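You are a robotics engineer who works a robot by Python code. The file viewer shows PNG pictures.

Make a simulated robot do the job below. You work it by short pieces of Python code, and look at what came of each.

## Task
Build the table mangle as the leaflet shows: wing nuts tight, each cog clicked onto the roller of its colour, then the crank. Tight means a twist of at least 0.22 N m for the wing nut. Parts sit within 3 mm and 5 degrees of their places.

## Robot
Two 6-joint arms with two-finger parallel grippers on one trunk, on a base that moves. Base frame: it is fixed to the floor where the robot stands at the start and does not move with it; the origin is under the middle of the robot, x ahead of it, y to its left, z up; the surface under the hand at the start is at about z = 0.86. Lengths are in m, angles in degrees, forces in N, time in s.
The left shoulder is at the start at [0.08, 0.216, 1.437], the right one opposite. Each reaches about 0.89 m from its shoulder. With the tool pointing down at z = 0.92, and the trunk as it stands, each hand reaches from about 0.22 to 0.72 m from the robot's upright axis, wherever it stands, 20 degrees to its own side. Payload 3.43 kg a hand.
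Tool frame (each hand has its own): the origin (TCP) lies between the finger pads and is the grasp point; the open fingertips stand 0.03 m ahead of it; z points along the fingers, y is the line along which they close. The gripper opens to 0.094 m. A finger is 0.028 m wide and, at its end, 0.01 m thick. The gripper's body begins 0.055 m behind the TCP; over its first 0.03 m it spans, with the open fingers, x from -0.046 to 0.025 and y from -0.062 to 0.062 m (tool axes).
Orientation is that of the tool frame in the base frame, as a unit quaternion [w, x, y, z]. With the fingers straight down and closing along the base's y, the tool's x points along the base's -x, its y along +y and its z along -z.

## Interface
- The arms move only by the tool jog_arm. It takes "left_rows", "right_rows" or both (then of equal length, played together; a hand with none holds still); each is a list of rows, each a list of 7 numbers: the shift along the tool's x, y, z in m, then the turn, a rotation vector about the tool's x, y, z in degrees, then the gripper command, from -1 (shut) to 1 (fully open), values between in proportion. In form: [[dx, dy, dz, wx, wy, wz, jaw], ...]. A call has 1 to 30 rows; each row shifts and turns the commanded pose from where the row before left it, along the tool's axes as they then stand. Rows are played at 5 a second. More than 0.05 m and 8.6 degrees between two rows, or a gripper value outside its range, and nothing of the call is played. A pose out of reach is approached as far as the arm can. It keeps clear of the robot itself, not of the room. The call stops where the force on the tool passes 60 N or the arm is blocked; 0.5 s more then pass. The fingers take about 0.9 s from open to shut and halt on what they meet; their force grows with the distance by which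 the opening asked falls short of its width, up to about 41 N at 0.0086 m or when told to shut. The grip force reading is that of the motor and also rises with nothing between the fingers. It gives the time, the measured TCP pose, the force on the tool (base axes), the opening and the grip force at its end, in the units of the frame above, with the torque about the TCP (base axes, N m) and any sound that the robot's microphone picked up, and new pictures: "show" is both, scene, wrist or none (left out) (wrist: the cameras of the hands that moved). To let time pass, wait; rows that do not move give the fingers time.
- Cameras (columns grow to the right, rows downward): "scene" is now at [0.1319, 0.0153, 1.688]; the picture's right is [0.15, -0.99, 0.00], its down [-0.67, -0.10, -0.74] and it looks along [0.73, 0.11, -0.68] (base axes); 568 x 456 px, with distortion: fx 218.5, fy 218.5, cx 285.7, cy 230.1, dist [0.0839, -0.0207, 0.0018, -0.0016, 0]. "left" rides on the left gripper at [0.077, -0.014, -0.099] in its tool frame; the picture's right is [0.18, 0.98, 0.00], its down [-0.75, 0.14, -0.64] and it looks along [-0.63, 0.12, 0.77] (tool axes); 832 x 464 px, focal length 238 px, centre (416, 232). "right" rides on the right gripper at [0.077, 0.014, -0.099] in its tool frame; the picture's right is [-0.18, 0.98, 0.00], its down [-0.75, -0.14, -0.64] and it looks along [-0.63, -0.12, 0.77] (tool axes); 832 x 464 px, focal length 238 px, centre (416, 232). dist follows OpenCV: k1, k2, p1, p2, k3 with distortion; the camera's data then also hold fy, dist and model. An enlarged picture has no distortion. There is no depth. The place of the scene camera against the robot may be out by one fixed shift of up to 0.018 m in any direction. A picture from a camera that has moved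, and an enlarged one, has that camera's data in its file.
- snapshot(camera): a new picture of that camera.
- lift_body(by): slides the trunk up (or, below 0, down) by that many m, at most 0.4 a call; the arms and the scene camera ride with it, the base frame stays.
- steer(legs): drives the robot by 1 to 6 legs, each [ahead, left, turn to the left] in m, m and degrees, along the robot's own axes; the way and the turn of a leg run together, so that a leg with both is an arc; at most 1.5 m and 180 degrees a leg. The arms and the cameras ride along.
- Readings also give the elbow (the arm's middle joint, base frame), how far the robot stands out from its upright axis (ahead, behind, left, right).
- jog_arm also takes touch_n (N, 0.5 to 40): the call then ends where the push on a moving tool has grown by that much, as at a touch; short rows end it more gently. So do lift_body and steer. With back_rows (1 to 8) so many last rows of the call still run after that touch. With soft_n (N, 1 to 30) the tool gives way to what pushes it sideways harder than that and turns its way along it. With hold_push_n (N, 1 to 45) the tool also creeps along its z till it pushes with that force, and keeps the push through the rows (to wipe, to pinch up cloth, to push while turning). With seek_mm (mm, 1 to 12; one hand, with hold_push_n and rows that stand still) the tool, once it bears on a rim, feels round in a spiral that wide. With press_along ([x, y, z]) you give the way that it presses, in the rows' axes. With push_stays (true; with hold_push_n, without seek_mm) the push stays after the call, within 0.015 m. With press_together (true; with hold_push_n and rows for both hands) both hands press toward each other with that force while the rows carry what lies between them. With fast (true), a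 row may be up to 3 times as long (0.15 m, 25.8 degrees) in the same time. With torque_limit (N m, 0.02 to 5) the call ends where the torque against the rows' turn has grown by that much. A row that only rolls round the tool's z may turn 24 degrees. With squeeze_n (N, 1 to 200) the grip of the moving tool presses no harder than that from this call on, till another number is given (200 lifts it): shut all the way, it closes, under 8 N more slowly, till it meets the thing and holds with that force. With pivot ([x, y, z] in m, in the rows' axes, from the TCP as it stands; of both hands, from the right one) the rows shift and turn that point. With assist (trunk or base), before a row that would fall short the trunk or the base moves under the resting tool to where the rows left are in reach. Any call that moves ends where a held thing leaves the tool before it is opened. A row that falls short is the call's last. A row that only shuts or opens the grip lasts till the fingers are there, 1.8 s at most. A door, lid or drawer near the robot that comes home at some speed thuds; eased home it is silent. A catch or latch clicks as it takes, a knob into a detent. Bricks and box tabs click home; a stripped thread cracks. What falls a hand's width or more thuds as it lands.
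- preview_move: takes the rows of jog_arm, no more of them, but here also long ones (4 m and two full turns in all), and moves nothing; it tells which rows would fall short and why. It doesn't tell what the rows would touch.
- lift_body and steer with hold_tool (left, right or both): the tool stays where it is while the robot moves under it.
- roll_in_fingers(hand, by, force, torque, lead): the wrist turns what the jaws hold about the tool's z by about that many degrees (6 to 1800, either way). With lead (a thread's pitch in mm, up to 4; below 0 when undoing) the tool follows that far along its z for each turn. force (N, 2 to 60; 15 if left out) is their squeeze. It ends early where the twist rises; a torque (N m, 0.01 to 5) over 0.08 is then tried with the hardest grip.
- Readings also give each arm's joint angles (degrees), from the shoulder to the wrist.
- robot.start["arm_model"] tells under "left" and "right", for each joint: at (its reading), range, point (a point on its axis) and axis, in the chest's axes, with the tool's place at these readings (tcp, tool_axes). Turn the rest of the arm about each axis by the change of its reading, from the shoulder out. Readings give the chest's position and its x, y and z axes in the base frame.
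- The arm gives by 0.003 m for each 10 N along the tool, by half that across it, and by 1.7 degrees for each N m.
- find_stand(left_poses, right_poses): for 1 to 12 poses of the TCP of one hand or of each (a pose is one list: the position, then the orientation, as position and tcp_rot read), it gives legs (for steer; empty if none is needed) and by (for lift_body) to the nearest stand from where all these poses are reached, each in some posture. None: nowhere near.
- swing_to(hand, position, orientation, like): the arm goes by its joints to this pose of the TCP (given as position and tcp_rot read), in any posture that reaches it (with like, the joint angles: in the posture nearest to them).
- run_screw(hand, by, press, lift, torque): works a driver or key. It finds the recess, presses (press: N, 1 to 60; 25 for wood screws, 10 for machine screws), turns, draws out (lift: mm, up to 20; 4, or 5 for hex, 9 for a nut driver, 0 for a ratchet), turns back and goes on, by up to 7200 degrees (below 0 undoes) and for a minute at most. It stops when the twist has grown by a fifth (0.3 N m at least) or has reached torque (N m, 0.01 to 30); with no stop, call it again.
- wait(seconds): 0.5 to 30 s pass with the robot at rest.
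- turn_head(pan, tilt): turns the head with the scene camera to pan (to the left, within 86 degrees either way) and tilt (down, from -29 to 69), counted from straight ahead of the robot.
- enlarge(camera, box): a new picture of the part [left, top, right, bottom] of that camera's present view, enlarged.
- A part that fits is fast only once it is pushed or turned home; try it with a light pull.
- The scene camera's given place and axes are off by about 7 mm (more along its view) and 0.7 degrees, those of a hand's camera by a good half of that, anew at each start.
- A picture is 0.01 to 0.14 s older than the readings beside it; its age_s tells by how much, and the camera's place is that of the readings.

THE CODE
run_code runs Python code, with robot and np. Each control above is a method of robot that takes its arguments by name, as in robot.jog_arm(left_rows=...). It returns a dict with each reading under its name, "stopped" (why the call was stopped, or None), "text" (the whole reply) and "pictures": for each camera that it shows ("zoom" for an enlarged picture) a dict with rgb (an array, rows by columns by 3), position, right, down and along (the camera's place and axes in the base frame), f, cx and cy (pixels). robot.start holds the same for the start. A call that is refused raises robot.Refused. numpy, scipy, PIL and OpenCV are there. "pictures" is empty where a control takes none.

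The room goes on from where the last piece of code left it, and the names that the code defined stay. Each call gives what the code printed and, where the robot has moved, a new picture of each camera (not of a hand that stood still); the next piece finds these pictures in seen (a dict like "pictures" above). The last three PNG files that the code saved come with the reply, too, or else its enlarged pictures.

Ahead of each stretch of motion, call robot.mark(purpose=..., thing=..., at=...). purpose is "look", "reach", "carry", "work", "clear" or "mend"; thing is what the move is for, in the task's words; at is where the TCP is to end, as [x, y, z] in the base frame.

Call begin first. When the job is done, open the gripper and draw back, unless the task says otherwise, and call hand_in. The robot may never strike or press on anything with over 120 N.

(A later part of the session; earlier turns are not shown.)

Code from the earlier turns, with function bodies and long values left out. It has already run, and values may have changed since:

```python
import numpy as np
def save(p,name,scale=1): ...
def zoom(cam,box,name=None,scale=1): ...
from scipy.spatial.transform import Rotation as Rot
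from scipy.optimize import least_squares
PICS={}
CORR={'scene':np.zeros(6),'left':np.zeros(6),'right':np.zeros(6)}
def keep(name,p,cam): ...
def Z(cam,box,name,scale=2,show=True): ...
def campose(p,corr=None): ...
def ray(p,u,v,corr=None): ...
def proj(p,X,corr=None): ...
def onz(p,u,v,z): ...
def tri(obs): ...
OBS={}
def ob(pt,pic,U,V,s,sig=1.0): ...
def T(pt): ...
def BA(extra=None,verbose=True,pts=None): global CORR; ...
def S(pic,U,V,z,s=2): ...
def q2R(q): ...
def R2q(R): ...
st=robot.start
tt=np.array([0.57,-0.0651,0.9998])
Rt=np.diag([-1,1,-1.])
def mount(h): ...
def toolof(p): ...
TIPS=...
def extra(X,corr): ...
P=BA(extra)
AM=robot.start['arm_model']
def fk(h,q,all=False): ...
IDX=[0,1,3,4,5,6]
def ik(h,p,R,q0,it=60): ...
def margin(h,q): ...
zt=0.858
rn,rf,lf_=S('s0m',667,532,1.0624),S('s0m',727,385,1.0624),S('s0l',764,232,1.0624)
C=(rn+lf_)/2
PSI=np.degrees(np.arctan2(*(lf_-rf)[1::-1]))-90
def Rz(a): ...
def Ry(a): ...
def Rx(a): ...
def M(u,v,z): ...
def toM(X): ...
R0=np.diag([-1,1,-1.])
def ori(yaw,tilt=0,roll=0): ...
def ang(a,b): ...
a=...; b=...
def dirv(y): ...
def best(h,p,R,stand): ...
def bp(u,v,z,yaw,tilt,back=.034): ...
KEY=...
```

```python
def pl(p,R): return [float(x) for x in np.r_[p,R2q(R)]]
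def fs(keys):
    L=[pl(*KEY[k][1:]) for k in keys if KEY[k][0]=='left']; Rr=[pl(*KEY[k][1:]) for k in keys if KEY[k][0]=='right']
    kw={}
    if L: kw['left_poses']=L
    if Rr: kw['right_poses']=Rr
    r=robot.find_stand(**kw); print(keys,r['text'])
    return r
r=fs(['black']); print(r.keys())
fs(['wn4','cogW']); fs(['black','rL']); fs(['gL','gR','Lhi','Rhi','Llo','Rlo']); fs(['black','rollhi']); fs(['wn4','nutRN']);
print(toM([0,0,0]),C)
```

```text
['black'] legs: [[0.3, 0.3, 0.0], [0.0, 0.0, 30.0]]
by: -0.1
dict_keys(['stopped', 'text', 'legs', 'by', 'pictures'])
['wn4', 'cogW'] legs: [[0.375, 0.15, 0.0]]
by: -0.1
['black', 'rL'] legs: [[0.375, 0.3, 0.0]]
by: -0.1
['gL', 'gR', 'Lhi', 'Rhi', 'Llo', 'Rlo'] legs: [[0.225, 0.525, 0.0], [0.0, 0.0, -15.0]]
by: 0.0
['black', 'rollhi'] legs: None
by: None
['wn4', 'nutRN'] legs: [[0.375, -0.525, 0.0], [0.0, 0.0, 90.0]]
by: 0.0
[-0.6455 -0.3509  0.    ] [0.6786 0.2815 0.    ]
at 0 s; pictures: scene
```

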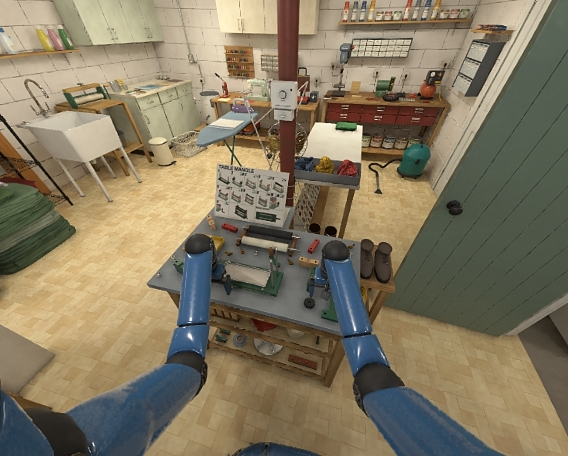

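```python
from scipy.spatial.transform import Slerp
LAST=robot.start
CMD={'left':[np.array([0.5346,0.3375,0.9999]),R0.copy(),1.0],'right':[np.array([0.57,-0.0651,0.9998]),R0.copy(),1.0]}
def jaw(w): return float(np.clip(w/0.047-1,-1,1))
def box(u,v,z0,z1,yaw,L,W): return ('box',np.array([u,v,(z0+z1)/2]),Rz(yaw),np.array([L/2,W/2,(z1-z0)/2]))
def cyl(a,b,r): return ('cyl',np.array(a,float),np.array(b,float),r)
HU,HV=.032,.140
OBJ={'table':box(.115,.0,.80,zt,0,.492,1.0),'base':box(0,0,zt,.878,0,.114,.326),'tray':box(0,0,zt,.89,0,.085,.235),
 'gR':box(.0455,-.294,zt,.9226,-5,.09,.024),'gL':box(-.044,.269,zt,.9226,74,.09,.024),'wR':box(.136,-.261,zt,.9,89,.09,.024),'wL':box(.284,.323,zt,.9,42,.09,.024),
 'rL':box(.278,.208,zt,.8814,79,.09,.024),'rR':box(.261,-.266,zt,.8814,-16,.09,.024),'bar':box(.057,-.40,zt,.872,0,.32,.09),
 'cream':cyl([.196,-.15,.886],[.196,.09,.886],.021),'black':cyl([.286,-.15,.886],[.286,.09,.886],.021),'cradL':box(.24,.11,zt,.885,0,.15,.016),'cradR':box(.24,-.17,zt,.885,0,.15,.016),
 'ytray':box(.13,.275,zt,.88,0,.13,.17),'leaf':box(.42,.14,zt,1.16,0,.09,.43),
 'cogB':cyl([-.052,-.3,zt],[-.052,-.3,.872],.023),'cogW':cyl([.31,-.373,zt],[.31,-.373,.872],.023),'crank':cyl([.142,-.076,zt],[.142,-.076,.925],.01),
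 'sp1':cyl([-.085,.37,zt],[-.085,.37,.884],.008),'sp2':cyl([.011,.367,zt],[.011,.367,.884],.008),'sp3':cyl([.138,.001,zt],[.138,.001,.884],.008),'sp4':cyl([.25,-.451,zt],[.25,-.451,.884],.008),
 'wn1':cyl([.106,.131,zt],[.106,.131,.882],.02),'wn2':cyl([.134,.071,zt],[.134,.071,.882],.02),'wn3':cyl([.13,-.178,zt],[.13,-.178,.882],.02),'wn4':cyl([.31,-.452,zt],[.31,-.452,.882],.02),
 'shoes':box(.23,-.62,.7,.93,0,.36,.22)}
for n,(a,b) in {'LN':(-1,1),'LF':(1,1),'RN':(-1,-1),'RF':(1,-1)}.items(): OBJ['rod'+n]=cyl([a*HU,b*HV,.878],[a*HU,b*HV,1.0625],.004)
def sdf(o,X):
    if o[0]=='box':
        q=np.abs((X-o[1])@o[2])-o[3]; return np.linalg.norm(np.maximum(q,0),axis=1)+np.minimum(q.max(1),0)
    a,b,r=o[1:]; L=np.linalg.norm(b-a); d=(b-a)/L; s=(X-a)@d; q=np.c_[np.linalg.norm(X-a-np.outer(s,d),axis=1)-r,np.abs(s-L/2)-L/2]
    return np.linalg.norm(np.maximum(q,0),axis=1)+np.minimum(q.max(1),0)
def bpts(lo,hi,st=.005):
    g=[np.linspace(a,b,max(2,int(abs(b-a)/st)+2)) for a,b in zip(lo,hi)]; G=np.stack(np.meshgrid(*g,indexing='ij'),-1); m=np.ones(G.shape[:3],bool); m[1:-1,1:-1,1:-1]=False; return G[m]
BODY=np.r_[bpts([-.046,-.062,-.085],[.025,.062,-.055]),bpts([-.048,-.052,-.125],[.032,.052,-.085],.008)]
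def handpts(h,w):
    s=1 if h=='right' else -1
    F=[bpts([-.014,k*w/2,.012],[.014,k*(w/2+.010),.03]) for k in(1,-1)]+[bpts([-.014,k*w/2,-.055],[.014,k*(w/2+.017),.012]) for k in(1,-1)]
    return {'fing':np.concatenate(F),'body':BODY,'cam':np.r_[bpts([.065,s*.016-.018,-.128],[.108,s*.016+.018,-.085],.008),bpts([.03,s*.01-.008,-.15],[.09,s*.01+.008,-.11],.01)]}
def chest(r=None):
    r=r or LAST; return np.array(r['chest position']),np.array(r['chest axes']).T
def check(h,poses,held=None,ignore=(),ch=None,q0=None,quiet=False):
    o,Rb=ch or chest(); q=np.array(LAST[h+'_joint angles'] if q0 is None else q0,float); res={}; mm=(999,0); Rm=Rz(PSI)
    for i,(p,R,j) in enumerate(poses):
        q,ok=ik(h,Rb.T@(p-o),Rb.T@R,q,25); m=margin(h,q) if ok else -99
        if m<mm[0]: mm=(round(m),i,np.round(q).tolist())
        pts=fk(h,q,True)[2]@Rb.T+o; parts={k:(v@R.T+p,0) for k,v in handpts(h,(j+1)*.047).items()}
        parts['wrist']=(np.linspace(p-R[:,2]*.15,p-R[:,2]*.205,4),.052); parts['fore']=(np.linspace(pts[3],pts[5],16),.055)
        if held is not None: parts['held']=(held@R.T+p,0)
        for k,(X,r) in parts.items():
            X=(X-C)@Rm
            for n,ob_ in OBJ.items():
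                if n in ignore or (k,n) in ignore: continue
                d=sdf(ob_,X).min()-r
                if d<res.get((k,n),(.02,))[0]: res[(k,n)]=(d,i)
    if not quiet: print(h,'rows',len(poses),'min margin',mm,'end q',np.round(q).tolist(),'| near:',{k[0]+'-'+k[1]:(round(v[0]*1000),v[1]) for k,v in sorted(res.items(),key=lambda a:a[1][0])})
    return q
def dense(start,wps,blend=.5):
    # wps: (p,R,jaw); corners are rounded
    W=[tuple(start)]+[tuple(w) for w in wps]
    def mix(a,b,t): return (a[0]+(b[0]-a[0])*t, a[1]@Rot.from_rotvec(Rot.from_matrix(a[1].T@b[1]).as_rotvec()*t).as_matrix(), a[2]+(b[2]-a[2])*t)
    out=[W[0]]; cur=W[0]
    for i in range(1,len(W)):
        if i<len(W)-1:
            bl=W[i][3] if len(W[i])>3 else blend
            a=mix(W[i],W[i-1],bl); b=mix(W[i],W[i+1],bl)
            out+=[mix(cur,a,t) for t in np.linspace(0,1,21)[1:]]
            out+=[mix(mix(a,W[i],t),mix(W[i],b,t),t) for t in np.linspace(0,1,31)[1:]]; cur=b
        else: out+=[mix(cur,W[i],t) for t in np.linspace(0,1,31)[1:]]
    s=np.r_[0,np.cumsum([max(np.linalg.norm(b[0]-a[0])/.05,np.degrees(Rot.from_matrix(a[1].T@b[1]).magnitude())/8.6,abs(b[2]-a[2])/.6,1e-9) for a,b in zip(out,out[1:])])]
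    return out,s,mix
def plan(h,wps,speed=.8,n=None,start=None,blend=.5,ramp=(2.,3.)):
    out,s,mix=dense(start or CMD[h],wps,blend)
    n=n or max(2,int(np.ceil(s[-1]/speed+(ramp[0]+ramp[1])/2)))
    t=(np.arange(n)+.5); v=np.minimum(1,np.minimum(t/max(ramp[0],1e-6),(n-t)/max(ramp[1],1e-6))); ss=np.cumsum(v)/v.sum()*s[-1]; ps=[]
    for x in ss:
        k=min(max(np.searchsorted(s,x),1),len(s)-1); ps.append(mix(out[k-1],out[k],np.clip((x-s[k-1])/(s[k]-s[k-1]),0,1)))
    return ps
def rows(h,poses,start=None):
    p0,R0_=(start or CMD[h])[:2]; rr=[]
    for p,R,j in poses:
        rr.append([float(x) for x in np.r_[R0_.T@(p-p0),np.degrees(Rot.from_matrix(R0_.T@R).as_rotvec()),np.clip(j,-1,1)]]); p0,R0_=p,R
    return rr
LOG=[]
def meas(h,r=None):
    r=r or LAST; return np.array(r[h+'_position']),q2R(r[h+'_tcp_rot'])
def camtool(h):
    p=dict(robot.snapshot(camera=h)['pictures'][h]); p['cam']=h; return toolof(p)
def report(h):
    p,R=meas(h); pc,Rc=camtool(h); c=CMD[h]
    print(h,'M',toM(pc),'read-cmd',np.round((p-c[0])*1e3,1),'cam-cmd',np.round((pc-c[0])*1e3,1),'rot',np.round(np.degrees(Rot.from_matrix(Rc@c[1].T).as_rotvec()),2),'F',LAST[h+'_contact_force'],'T',LAST[h+'_torque'],'w',LAST[h+'_grip_width'],LAST[h+'_finger_force'],'q',LAST[h+'_joint angles'])
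def go(left=None,right=None,quiet=False,**kw):
    global LAST
    P_={h:list(v) for h,v in(('left',left),('right',right)) if v}; n=max(len(v) for v in P_.values())
    for h in P_: P_[h]+=[P_[h][-1]]*(n-len(P_[h]))
    for a in range(0,n,30):
        r=robot.jog_arm(**{h+'_rows':rows(h,v[a:a+30]) for h,v in P_.items()},**kw); LAST=r; LOG.append(r['text'])
        for h,v in P_.items(): CMD[h]=list(v[a:a+30][-1][:3])
        ex=[l for l in r['text'].split('\n') if not l.startswith(('left_','right_','time','trunk','robot x','stands','chest','head'))]
        if ex: print(ex)
        if r['stopped']:
            print('STOPPED',r['stopped'])
            for h in P_: CMD[h][0],CMD[h][1]=camtool(h)
            break
    if not quiet:
        for h in P_: report(h)
        print('t',r['time'],'chest',r['chest position'])
    return r
def mark(purpose,thing,at): robot.mark(purpose=purpose,thing=thing,at=[float(x) for x in at])
gpR,gRR=bp(.0455,-.2941,.9226-.004,-5.2,50,.036)
pR=plan('right',[(gpR-gRR[:,2]*.085,gRR,jaw(.055)),(gpR-gRR[:,2]*.05,gRR,jaw(.055))])
check('right',pR); print(robot.preview_move(right_rows=rows('right',pR))['text'])
check('right',plan('right',[(gpR,gRR,jaw(.055))],start=pR[-1]))
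```

```text
right rows 11 min margin (7, 0, [-17.0, 27.0, 0.0, 83.0, -1.0, -108.0, 17.0]) end q [-32.0, 16.0, 0.0, 77.0, -38.0, -59.0, 53.0] | near: {'fing-gR': (19, 10)}
every row is in reach
right rows 4 min margin (57, 0, [-32.0, 17.0, 0.0, 75.0, -38.0, -58.0, 54.0]) end q [-29.0, 22.0, 0.0, 62.0, -40.0, -50.0, 57.0] | near: {'fing-gR': (15, 3)}
at 0 s; pictures: scene
```

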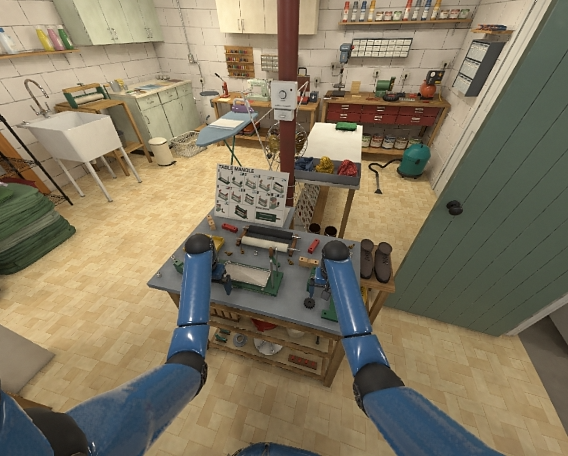

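```python
KEY.update({'gL':('left',*bp(-.044,.269,.918,-106,50,.036)),'gLup':('left',*bp(-.044,.269,1.0,-106,50,.036)),'Lhi':('left',*bp(0,.14,1.135,0,50)),'Rhi':('right',*bp(0,-.14,1.135,0,50)),
 'rollhi':('right',M(0,0,1.10),ori(-90,0)),'rollhiT':('right',M(0,0,1.10),ori(0,20,90)),'rollhiS':('right',M(0,0,1.10),ori(90,25,0)),'nutLN':('left',M(-.032,.14,1.095),ori(0)),'nutRN':('right',M(-.032,-.14,1.095),ori(0))})
ks=['gL','gLup','Lhi','Llo','Rhi','Rlo','rollhi','rollhiT','rollhiS','nutLN','nutRN','spL','wn1','bar']
for stand in [(-.55,0,0,0.0),(-.6,0,0,0),(-.62,0,0,0),(-.55,0,0,0.05),(-.58,0,0,.04),(-.53,0,0,.065),(-.53,-.05,0,.065),(-.56,-.05,0,.065)]:
    print(stand,{k:round(best(*KEY[k],stand)[0]) for k in ks})
print(best(*KEY['gL'],(-.55,0,0,0.05)))
```

```text
(-0.55, 0, 0, 0.0) {'gL': 4, 'gLup': -9, 'Lhi': 13, 'Llo': 41, 'Rhi': 13, 'Rlo': 41, 'rollhi': -9, 'rollhiT': 4, 'rollhiS': 0, 'nutLN': -16, 'nutRN': -16, 'spL': 16, 'wn1': 29, 'bar': 31}
(-0.6, 0, 0, 0) {'gL': -99, 'gLup': -2, 'Lhi': 21, 'Llo': 49, 'Rhi': 21, 'Rlo': 49, 'rollhi': -3, 'rollhiT': 9, 'rollhiS': 4, 'nutLN': -11, 'nutRN': -11, 'spL': 19, 'wn1': -99, 'bar': -99}
(-0.62, 0, 0, 0) {'gL': -99, 'gLup': 3, 'Lhi': 25, 'Llo': 52, 'Rhi': 25, 'Rlo': 52, 'rollhi': 0, 'rollhiT': 11, 'rollhiS': 6, 'nutLN': -9, 'nutRN': -9, 'spL': 21, 'wn1': -99, 'bar': -99}
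(-0.55, 0, 0, 0.05) {'gL': -99, 'gLup': -2, 'Lhi': 18, 'Llo': 51, 'Rhi': 18, 'Rlo': 51, 'rollhi': -2, 'rollhiT': 12, 'rollhiS': 7, 'nutLN': -8, 'nutRN': -8, 'spL': 25, 'wn1': -99, 'bar': 23}
(-0.58, 0, 0, 0.04) {'gL': -99, 'gLup': 1, 'Lhi': 22, 'Llo': 53, 'Rhi': 22, 'Rlo': 53, 'rollhi': 0, 'rollhiT': 13, 'rollhiS': 8, 'nutLN': -7, 'nutRN': -7, 'spL': 25, 'wn1': -99, 'bar': -99}
(-0.53, 0, 0, 0.065) {'gL': -99, 'gLup': -2, 'Lhi': 17, 'Llo': 51, 'Rhi': 17, 'Rlo': 51, 'rollhi': -1, 'rollhiT': 13, 'rollhiS': 8, 'nutLN': -7, 'nutRN': -7, 'spL': 27, 'wn1': -99, 'bar': 31}
(-0.53, -0.05, 0, 0.065) {'gL': -99, 'gLup': -1, 'Lhi': 16, 'Llo': 50, 'Rhi': 20, 'Rlo': 54, 'rollhi': 1, 'rollhiT': 14, 'rollhiS': 11, 'nutLN': -7, 'nutRN': -6, 'spL': 28, 'wn1': -99, 'bar': 40}
(-0.56, -0.05, 0, 0.065) {'gL': -99, 'gLup': 6, 'Lhi': 20, 'Llo': 54, 'Rhi': 24, 'Rlo': 58, 'rollhi': 4, 'rollhiT': 17, 'rollhiS': 13, 'nutLN': -5, 'nutRN': -4, 'spL': 30, 'wn1': -99, 'bar': -99}
(-99, None)
at 0 s; pictures: none, as the robot has not moved
```

```python
for lift in (0.0,0.04,0.07):
  for z in (1.04,1.08,1.10,1.12):
    print(lift,z,[(D,round(best('right',M(-.032,-.14,z),ori(0),(-D,0,0,lift))[0])) for D in (.5,.55,.6,.63,.66,.69,.72)])
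for st_ in [(-.5,0,0,.03),(-.5,0,0,.065),(-.5,.1,0,.065),(-.52,.1,0,.04),(-.52,.1,-10,.04),(-.5,.2,-10,.04)]:
    print(st_,{k:round(best(*KEY[k],st_)[0]) for k in ['gL','gLup','Lhi','Llo','Rhi','Rlo']})
```

```text
0.0 1.04 [(0.5, -10), (0.55, -7), (0.6, -3), (0.63, 0), (0.66, 4), (0.69, 9), (0.72, 14)]
0.0 1.08 [(0.5, -17), (0.55, -13), (0.6, -9), (0.63, -6), (0.66, -2), (0.69, 3), (0.72, 8)]
0.0 1.1 [(0.5, -21), (0.55, -17), (0.6, -12), (0.63, -8), (0.66, -5), (0.69, 0), (0.72, 5)]
0.0 1.12 [(0.5, -24), (0.55, -20), (0.6, -15), (0.63, -11), (0.66, -7), (0.69, -3), (0.72, 3)]
0.04 1.04 [(0.5, -3), (0.55, -1), (0.6, 4), (0.63, 7), (0.66, 10), (0.69, 15), (0.72, 21)]
0.04 1.08 [(0.5, -10), (0.55, -7), (0.6, -3), (0.63, 0), (0.66, 4), (0.69, 9), (0.72, 14)]
0.04 1.1 [(0.5, -14), (0.55, -10), (0.6, -6), (0.63, -3), (0.66, 1), (0.69, 6), (0.72, 11)]
0.04 1.12 [(0.5, -17), (0.55, -13), (0.6, -9), (0.63, -6), (0.66, -2), (0.69, 3), (0.72, 8)]
0.07 1.04 [(0.5, 2), (0.55, 4), (0.6, 8), (0.63, 11), (0.66, 15), (0.69, 20), (0.72, 28)]
0.07 1.08 [(0.5, -5), (0.55, -2), (0.6, 2), (0.63, 5), (0.66, 9), (0.69, 13), (0.72, 19)]
0.07 1.1 [(0.5, -9), (0.55, -5), (0.6, -1), (0.63, 2), (0.66, 6), (0.69, 10), (0.72, 16)]
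0.07 1.12 [(0.5, -12), (0.55, -9), (0.6, -4), (0.63, -1), (0.66, 3), (0.69, 7), (0.72, 13)]
(-0.5, 0, 0, 0.03) {'gL': 2, 'gLup': -11, 'Lhi': 9, 'Llo': 40, 'Rhi': 9, 'Rlo': 40}
(-0.5, 0, 0, 0.065) {'gL': 10, 'gLup': -6, 'Lhi': 13, 'Llo': 47, 'Rhi': 13, 'Rlo': 47}
(-0.5, 0.1, 0, 0.065) {'gL': 12, 'gLup': -1, 'Lhi': 20, 'Llo': 53, 'Rhi': 12, 'Rlo': 46}
(-0.52, 0.1, 0, 0.04) {'gL': 9, 'gLup': -3, 'Lhi': 20, 'Llo': 51, 'Rhi': 11, 'Rlo': 43}
(-0.52, 0.1, -10, 0.04) {'gL': 5, 'gLup': -7, 'Lhi': 13, 'Llo': 45, 'Rhi': 17, 'Rlo': 49}
(-0.5, 0.2, -10, 0.04) {'gL': 11, 'gLup': 1, 'Lhi': 23, 'Llo': 51, 'Rhi': 17, 'Rlo': 49}
at 0 s; pictures: none, as the robot has not moved
```

```python
S0=(-.6455,-.3509,6,0)
print({k:round(best(*KEY[k],S0)[0]) for k in ['gR','Rhi','Rlo']})
mark('reach','green block (right)',gpR)
r=go(right=pR)
print(r['text'])
```

```text
{'gR': 58, 'Rhi': 35, 'Rlo': 40}
["right joints allow a turn about the tool's z of: [120.0, -220.0]"]
right M [-0.0278 -0.2861  0.9534] read-cmd [1.  0.2 2. ] cam-cmd [0.8 1.2 2.7] rot [ 0.08  0.12 -0.05] F [0.5, 0.3, -0.4] T [0.03, -0.02, 0.0] w 0.0557 0.2 q [-32.3, 16.6, 0.0, 77.2, -37.8, -59.2, 53.1]
t 2.7 chest [-0.0001, 0.0013, 1.4367]
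time: 2.7
left_position: [0.5351, 0.3374, 1.0001]
left_tcp_rot: [0.0, 0.0, 1.0, 0.0]
left_contact_force: [-0.1, -0.4, -1.0]
left_torque: [0.01, -0.05, 0.01]
left_grip_width: 0.0939
left_finger_force: 0.0
left_joint angles: [15.0, 21.1, 0.0, 92.5, 0.0, -113.5, -15.0]
left_elbow: [0.2379, 0.2579, 1.1145]
right_position: [0.6212, -0.0011, 0.9527]
right_tcp_rot: [0.42, 0.089, 0.902, -0.041]
right_contact_force: [0.5, 0.3, -0.4]
right_torque: [0.03, -0.02, 0.0]
right_grip_width: 0.0557
right_finger_force: 0.2
right_joint angles: [-32.3, 16.6, 0.0, 77.2, -37.8, -59.2, 53.1]
right_elbow: [0.198, -0.1409, 1.0988]
right joints allow a turn about the tool's z of: [120.0, -220.0]
trunk travel left (down, up): [-0.769, 0.071]
robot x, y, heading: [0.0014, 0.005, 0.1]
stands out: [0.659, 0.332, 0.4, 0.312]
chest position: [-0.0001, 0.0013, 1.4367]
chest axes: [[1.0, 0.0, -0.0002], [0.0, 1.0, 0.0], [0.0002, 0.0, 1.0]]
head pan, tilt: [8.5, 42.5]
at 3 s; pictures: scene, right
```

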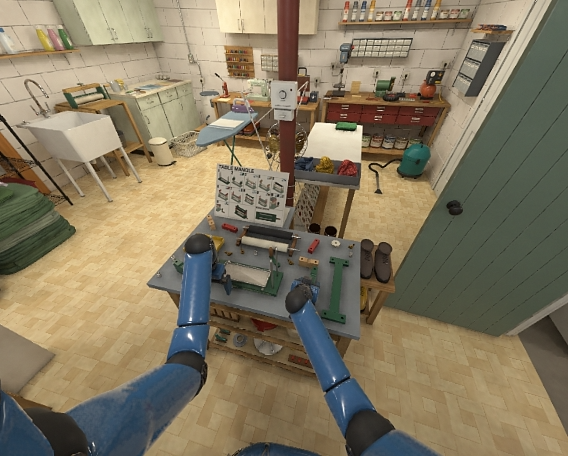

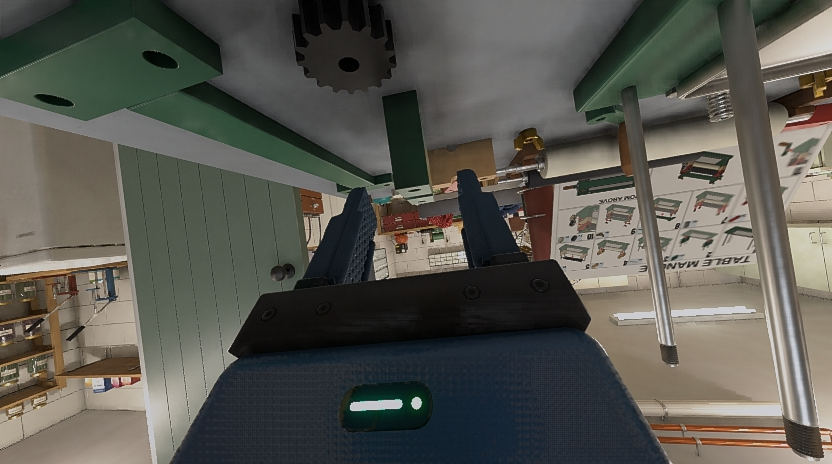

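```python
p=Z('right',[270,20,560,200],'r1a',1.5)
p=Z('right',[560,0,832,152],'r1b',1.5)
p=Z('right',[620,320,832,464],'r1c',1.5)
print(PICS['r1a']['position'],seen['right']['position'],seen['right']['along'],PICS['r1a']['along'])
```

```text
[0.5004 0.0379 0.9582] [0.5004 0.0379 0.9582] [ 0.9509 -0.3094 -0.0121] [ 0.9509 -0.3094 -0.0121]
at 3 s; pictures: r1a.png, r1b.png, r1c.png
```

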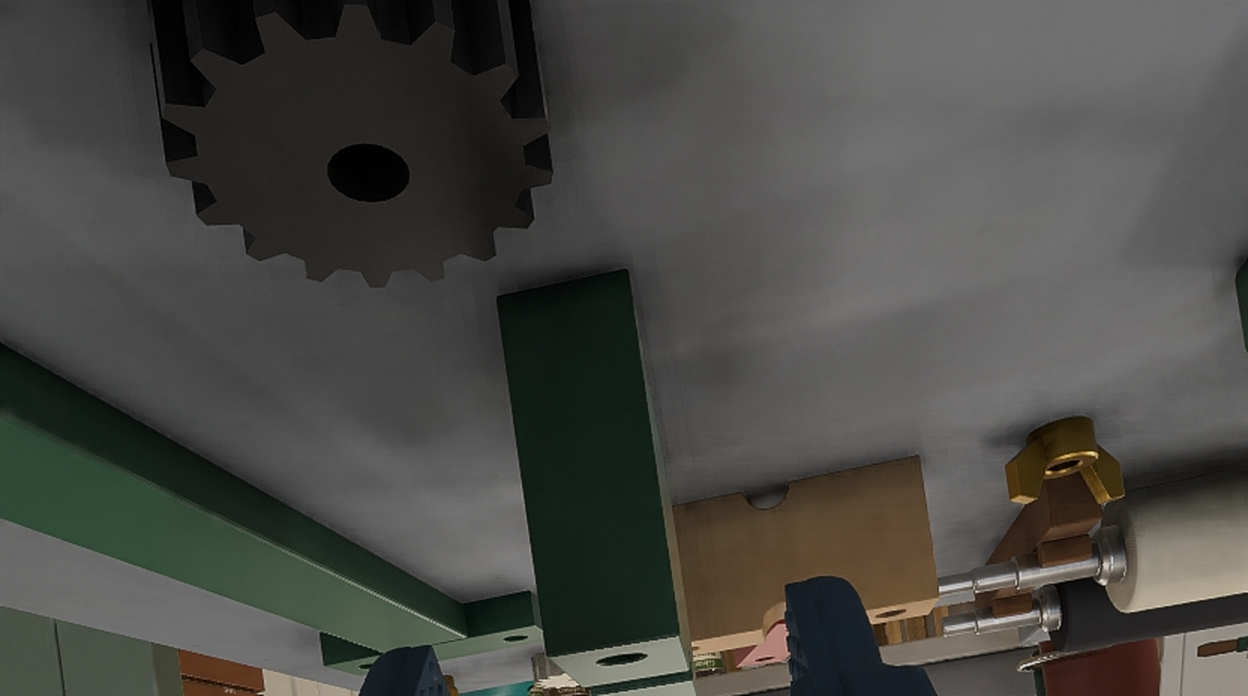

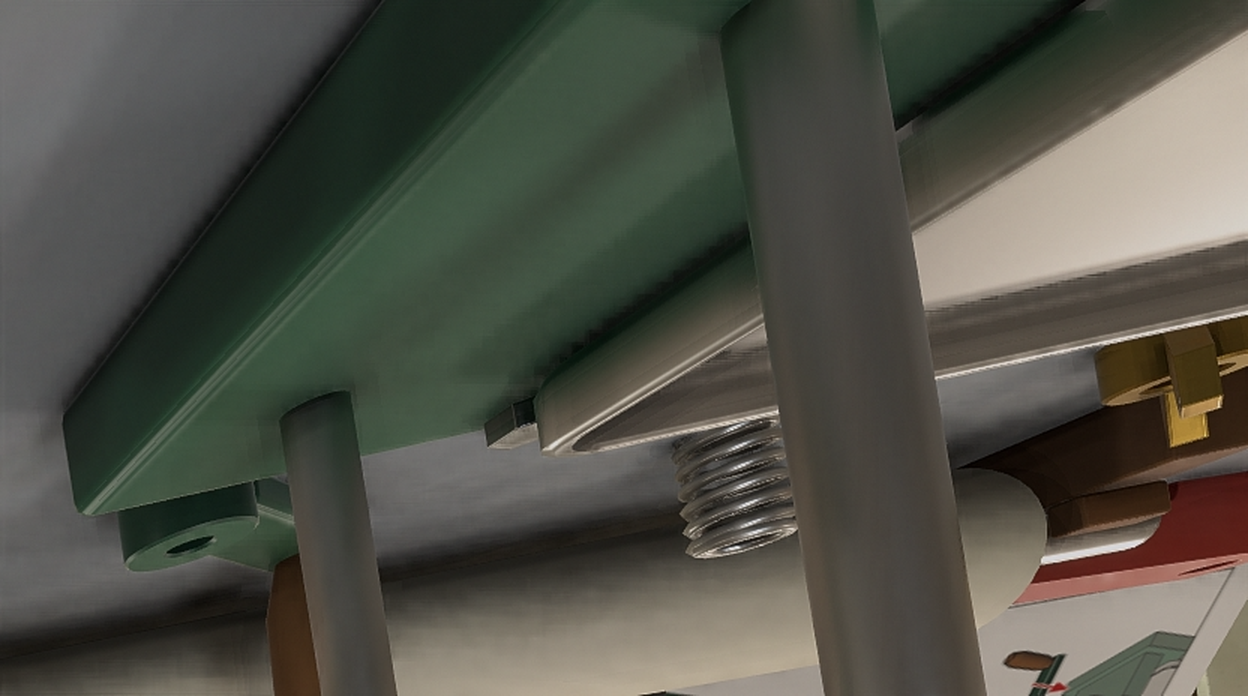

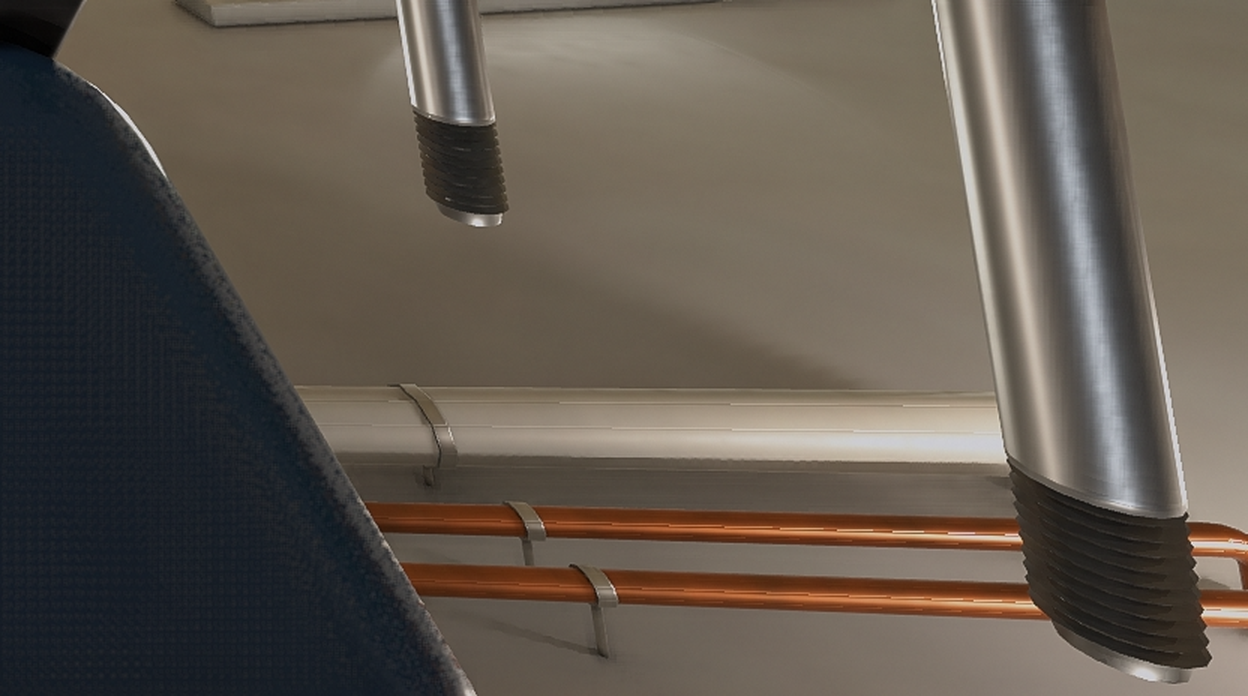

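```python
p=Z('right',[0,0,280,156],'r1d',1.5)
p=Z('scene',[285,230,380,306],'s1r',2)
p=Z('scene',[285,265,380,341],'s1rn',2)
print(PICS['s1r']['position'],PICS['s1r']['along'])
```

```text
[0.1318 0.0152 1.688 ] [ 0.7287  0.109  -0.6761]
at 3 s; pictures: r1d.png, s1r.png, s1rn.png
```

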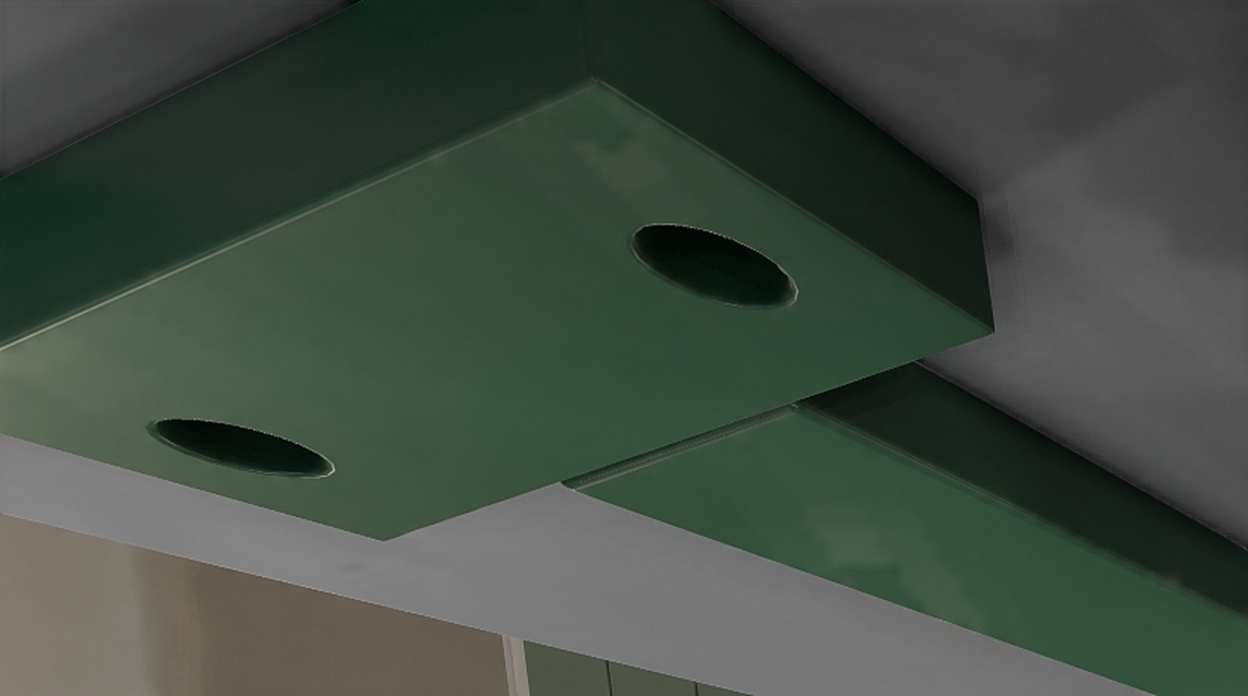

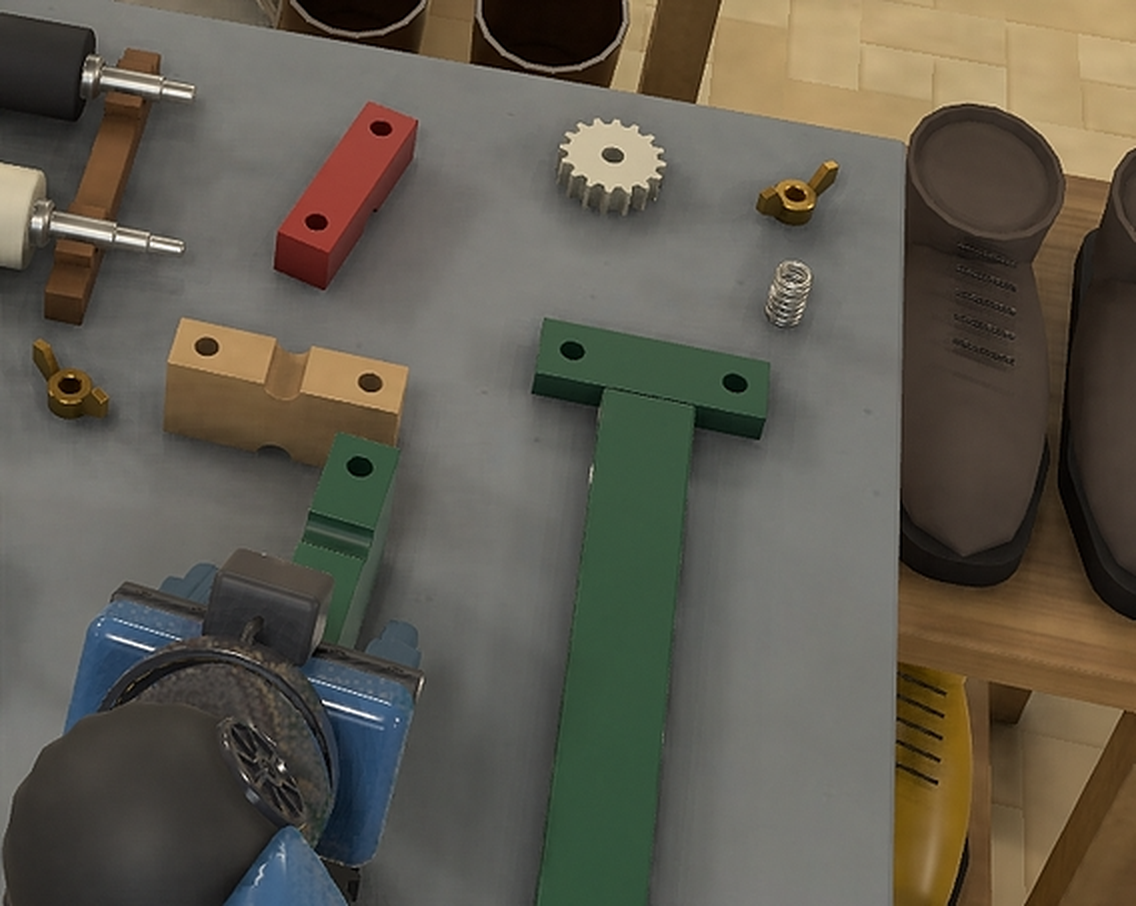

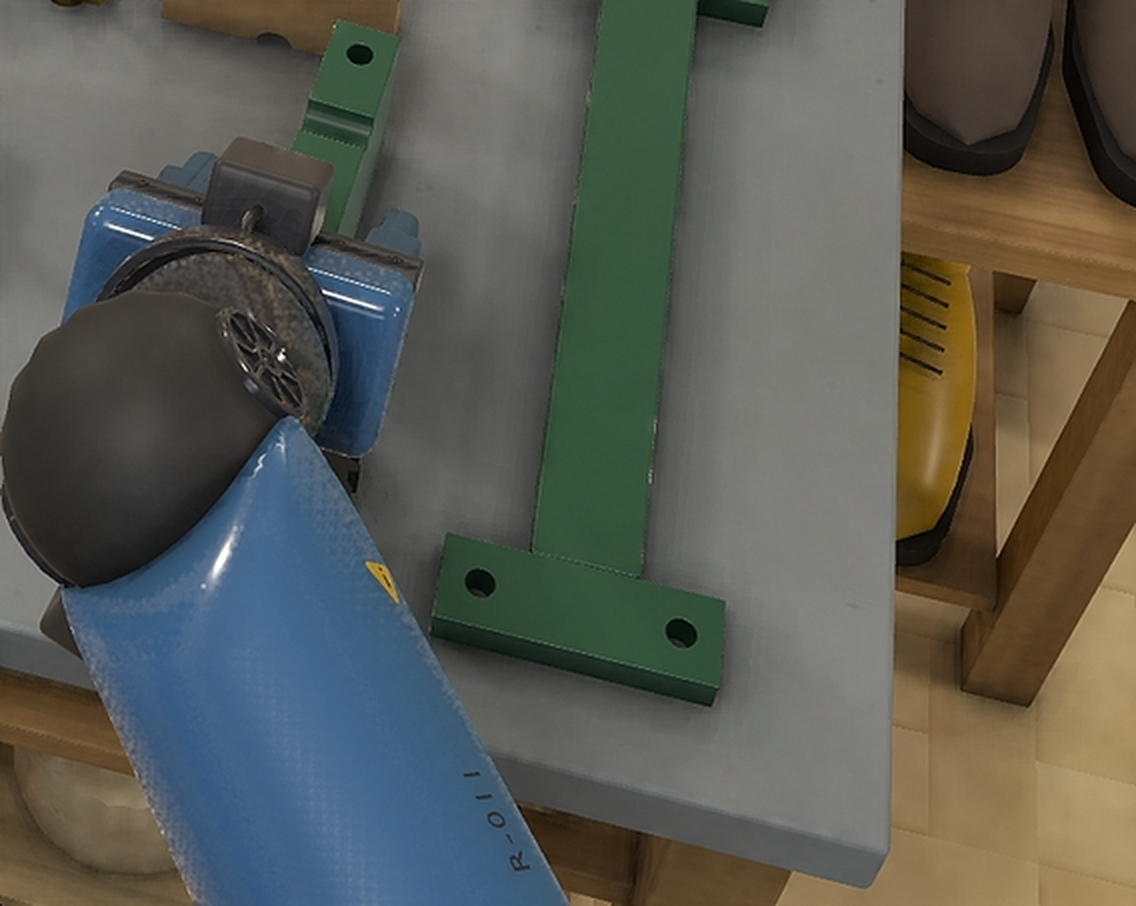

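```python
for a in [('cogB','r1a',368.5,172.5,1.5),('gRc1','r1a',497,296,1.5),('gRc2','r1a',628,268,1.5),('gRc3','r1a',547,658,1.5),('gRn','r1a',621,659,1.5),('gRc4','r1a',680,635,1.5),('gRc4','l0a',161,576,1.5),
 ('wR1','r1a',890,613,1.5),('wn3','r1a',1067,466,1.5),('wn3','s0m',902,563,2),('crH','r1b',191,545,1.5),('spM','r1b',745,543,1.5),
 ('bar1','r1d',713,266,1.5),('bar2','r1d',240,448,1.5),('bar2','r0a',294,145,1.5),('bar2','s1rn',681,633,2),('barc','r1d',995,332,1.5),('barc2','r1d',385,541,1.5),('barc2','r0a',262,208,1.5),('barc2','s1rn',725,601,2),
 ('bar3','s1r',572,350,2),('bar3','l0b',322,153,1.5),('bar3','r1a',516,638,1.5),('bar4','s1r',734,383,2),('bar4','l0b',138,126,1.5),('cogW','s1r',613,155,2),('cogW','l0b',432,284,1.5),
 ('wRc','r1a',920,455,1.5),('wRc','s1r',164,431,2),('rodRFt','r1c',470,213,1.5,2),('rodRNt','r1c',1123,655,1.5,4),('rodRNt','s0m',667,532,2)]: ob(*a)
def station(p): return (p['cam'],)+tuple(np.round(p['position'],4))+tuple(np.round(p['along'],4))
STN={}
def campose(p,corr=None):
    corr=corr or CORR; c=corr[p['cam']]
    if '_R' not in p:
        R=np.array([p['right'],p['down'],p['along']]).T; U,_,Vt=np.linalg.svd(R); p['_R']=U@Vt; p['_s']=station(p)
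    R=p['_R']; t=np.array(p['position'])+R@c[:3]; R=R@Rot.from_rotvec(c[3:]).as_matrix()
    s=corr.get(p['_s'])
    if s is not None: t=t+s[:3]; R=Rot.from_rotvec(s[3:]).as_matrix()@R
    return R,t
def BA(extra=None,verbose=True,pts=None,sp=.0006,sr=.0012):
    global CORR
    names=[n for n in (pts or OBS) if len(OBS[n])>=2]
    sts=sorted({station(PICS[pic]) for n in names for pic in OBS[n]}); cams=['scene','left','right']+sts; nc=6*len(cams)
    X0=np.array([T(n)[0] for n in names])
    x0=np.r_[np.concatenate([CORR.get(c,np.zeros(6)) for c in cams]),X0.ravel()]
    sg=np.r_[[.009,.009,.011],[.008]*3,[.003]*3,[.005]*3,[.003]*3,[.005]*3,np.concatenate([([sp]*3+[sr]*3) if s[0]!='scene' else ([.0002]*3+[.0002]*3) for s in sts])]
    bypic={}
    for i,n in enumerate(names):
        for pic,(u,v,s) in OBS[n].items():
            p=PICS[pic]; d=np.linalg.norm(X0[i]-p['position']); bypic.setdefault(pic,[]).append((i,u,v,np.hypot(s*1.2,p['f']*0.0002/d)))
    bypic={k:np.array(v) for k,v in bypic.items()}
    def f(x):
        corr={c:x[6*i:6*i+6] for i,c in enumerate(cams)}; X=x[nc:].reshape(-1,3); r=[x[:nc]/sg]
        for pic,a in bypic.items(): r.append(((proj(PICS[pic],X[a[:,0].astype(int)],corr)-a[:,1:3])/a[:,3:]).ravel())
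        if extra: r.append(extra(dict(zip(names,X)),{c:corr[c] for c in cams[:3]}))
        return np.concatenate(r)
    s=least_squares(f,x0,loss='soft_l1',f_scale=2,x_scale=1e-3,max_nfev=40)
    CORR={c:s.x[6*i:6*i+6].copy() for i,c in enumerate(cams)}
    Cv=np.linalg.inv(s.jac.T@s.jac); sd=np.sqrt(np.diag(Cv))
    if verbose:
        for i,c in enumerate(cams): print(c if i<3 else c[:4],np.round(CORR[c][:3]*1000,1),np.round(np.degrees(CORR[c][3:]),2),'sd',np.round(sd[6*i:6*i+3]*1000,1),np.round(np.degrees(sd[6*i+3:6*i+6]),2))
        print('cost',s.cost,len(s.fun)-len(s.x))
    return dict(zip(names,s.x[nc:].reshape(-1,3)))
P=BA(extra)
for pt in OBS:
    if len(OBS[pt])>1: X,e=T(pt); print(pt,toM(X),e)
```

```text
scene [ 1.5  9.8 -3.7] [ 0.36 -0.21 -0.34] sd [2.4 3.2 2.2] [0.21 0.14 0.1 ]
left [-1.3 -0.4  2.8] [-0.31 -0.02  0.04] sd [0.4 0.5 0.4] [0.19 0.13 0.1 ]
right [ 2.1 -0.5 -3.2] [-0.04 -0.02 -0.07] sd [0.4 0.5 0.4] [0.18 0.11 0.09]
('left', np.float64(0.4574), np.float64(0.3237), np.float64(1.0993)) [ 0.  -0.4  0.6] [ 0.02 -0.02 -0.04] sd [0.5 0.6 0.6] [0.07 0.07 0.07]
('right', np.float64(0.4924), np.float64(-0.0512), np.float64(1.0988)) [0.6 0.4 0.5] [-0.03  0.01 -0.02] sd [0.5 0.5 0.6] [0.06 0.06 0.06]
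('right', np.float64(0.5004), np.float64(0.0379), np.float64(0.9582)) [-0.6 -0.1 -1.6] [-0.01 -0.    0.04] sd [0.5 0.4 0.7] [0.06 0.06 0.06]
('scene', np.float64(0.1318), np.float64(0.0152), np.float64(1.688)) [ 0.  0. -0.] [ 0. -0.  0.] sd [0.2 0.2 0.2] [0.01 0.01 0.01]
('scene', np.float64(0.1319), np.float64(0.0153), np.float64(1.688)) [-0. -0.  0.] [-0.  0. -0.] sd [0.2 0.2 0.2] [0.01 0.01 0.01]
cost 26.866748680170815 79
cogB [-0.0519 -0.3006  0.8737] [0.3, 0.2, 0.1, 0.0]
bar1 [-0.0826 -0.3666  0.8735] [0.1, 0.1, 0.0]
gRn [ 0.0134 -0.2911  0.9245] [0.2, 0.2, 0.1]
gRf [ 0.0766 -0.2967  0.925 ] [0.2, 0.2]
boltNR [-0.05   -0.1005  0.8829] [0.6, 0.4, 0.3]
wR1 [ 0.1367 -0.2299  0.9022] [0.5, 0.4, 0.6]
wR2 [ 0.1349 -0.293   0.9029] [0.0, 0.0]
rRf [ 0.2901 -0.2748  0.885 ] [0.1, 0.1]
crH [ 0.0994 -0.1232  0.8742] [0.7, 0.3, 0.6]
crT [ 0.1426 -0.0758  0.9257] [0.2, 0.2]
wn1 [0.1067 0.1304 0.871 ] [0.3, 0.3]
spM [0.1386 0.0007 0.8853] [0.1, 0.1, 0.2]
gRc1 [ 0.0004 -0.3014  0.86  ] [0.1, 0.1, 0.1]
gRc2 [ 0.0023 -0.2782  0.8602] [0.3, 0.1, 0.4, 0.2]
gRc3 [ 0.0002 -0.3016  0.9242] [0.4, 0.3, 0.3]
barc [-0.0677 -0.3542  0.8732] [0.2, 0.0, 0.2]
spot [-0.1071 -0.1714  0.8591] [0.2, 0.2]
rodRFt [ 0.0316 -0.1403  1.0643] [0.1, 0.1, 0.1]
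spL1 [-0.0848  0.368   0.8835] [0.1, 0.1]
boltFL [0.0512 0.0999 0.8832] [0.1, 0.1]
gRc4 [ 0.002  -0.278   0.9244] [0.1, 0.1]
wn3 [ 0.1294 -0.1777  0.8711] [0.2, 0.2]
bar2 [-0.0829 -0.4303  0.8737] [0.1, 0.1, 0.1]
barc2 [-0.0682 -0.4431  0.8734] [0.1, 0.1, 0.2]
bar3 [ 0.1961 -0.3677  0.8744] [0.3, 0.2, 0.2]
bar4 [ 0.1953 -0.431   0.8749] [0.1, 0.1]
cogW [ 0.3102 -0.3731  0.875 ] [0.1, 0.1]
wRc [ 0.1253 -0.217   0.8605] [0.1, 0.1]
rodRNt [-0.0328 -0.1407  1.0644] [0.2, 0.2]
at 3 s; pictures: none, as the robot has not moved
```

```python
zt=.860; ZR=1.0645
for k,o in OBJ.items():
    if o[0]=='box': o[1][2]+=.002
    else: o[1][2]+=.002; o[2][2]+=.002
gpR,gRR=bp(.045,-.2939,.9205,-5.1,50,.036)
gpR=gpR-np.array([.0004,.0007,.0008])
pR=plan('right',[(gpR,gRR,jaw(.045))],speed=.4)
check('right',pR)
r=go(right=pR+[(gpR,gRR,-1)])
```

```text
right rows 5 min margin (57, 0, [-32.0, 17.0, 0.0, 76.0, -38.0, -58.0, 53.0]) end q [-29.0, 22.0, 0.0, 63.0, -40.0, -50.0, 57.0] | near: {'fing-gR': (10, 4)}
["right joints allow a turn about the tool's z of: [110.0, -230.0]"]
right M [ 0.0083 -0.2891  0.9209] read-cmd [0.3 1.  1.9] cam-cmd [-0.3  2.3  1.2] rot [-0.06  0.07  0.01] F [1.4, -0.2, 1.9] T [-0.04, 0.04, -0.03] w 0.0279 40.5 q [-29.4, 22.4, 0.0, 62.9, -39.9, -50.8, 56.7]
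t 4.9 chest [0.0002, 0.0013, 1.4367]
at 5 s; pictures: scene, right
```

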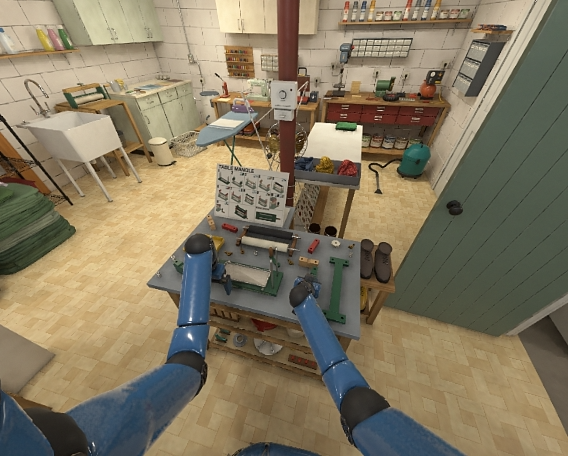

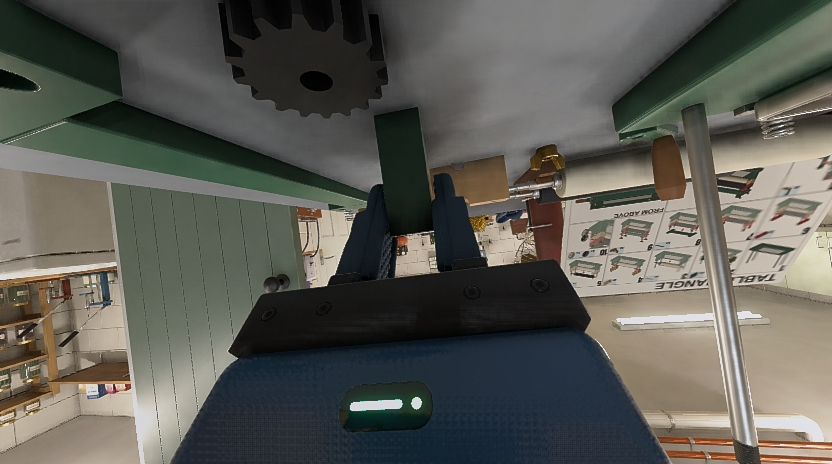

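```python
p=Z('right',[330,150,500,290],'r2a',1.5)
p=Z('right',[260,60,500,200],'r2b',1.5)
p=Z('scene',[295,255,335,295],'s2',2)
print(robot.wait(seconds=0.5)['right_grip_width'] if False else '')
```

```text
at 5 s; pictures: r2a.png, r2b.png, s2.png
```

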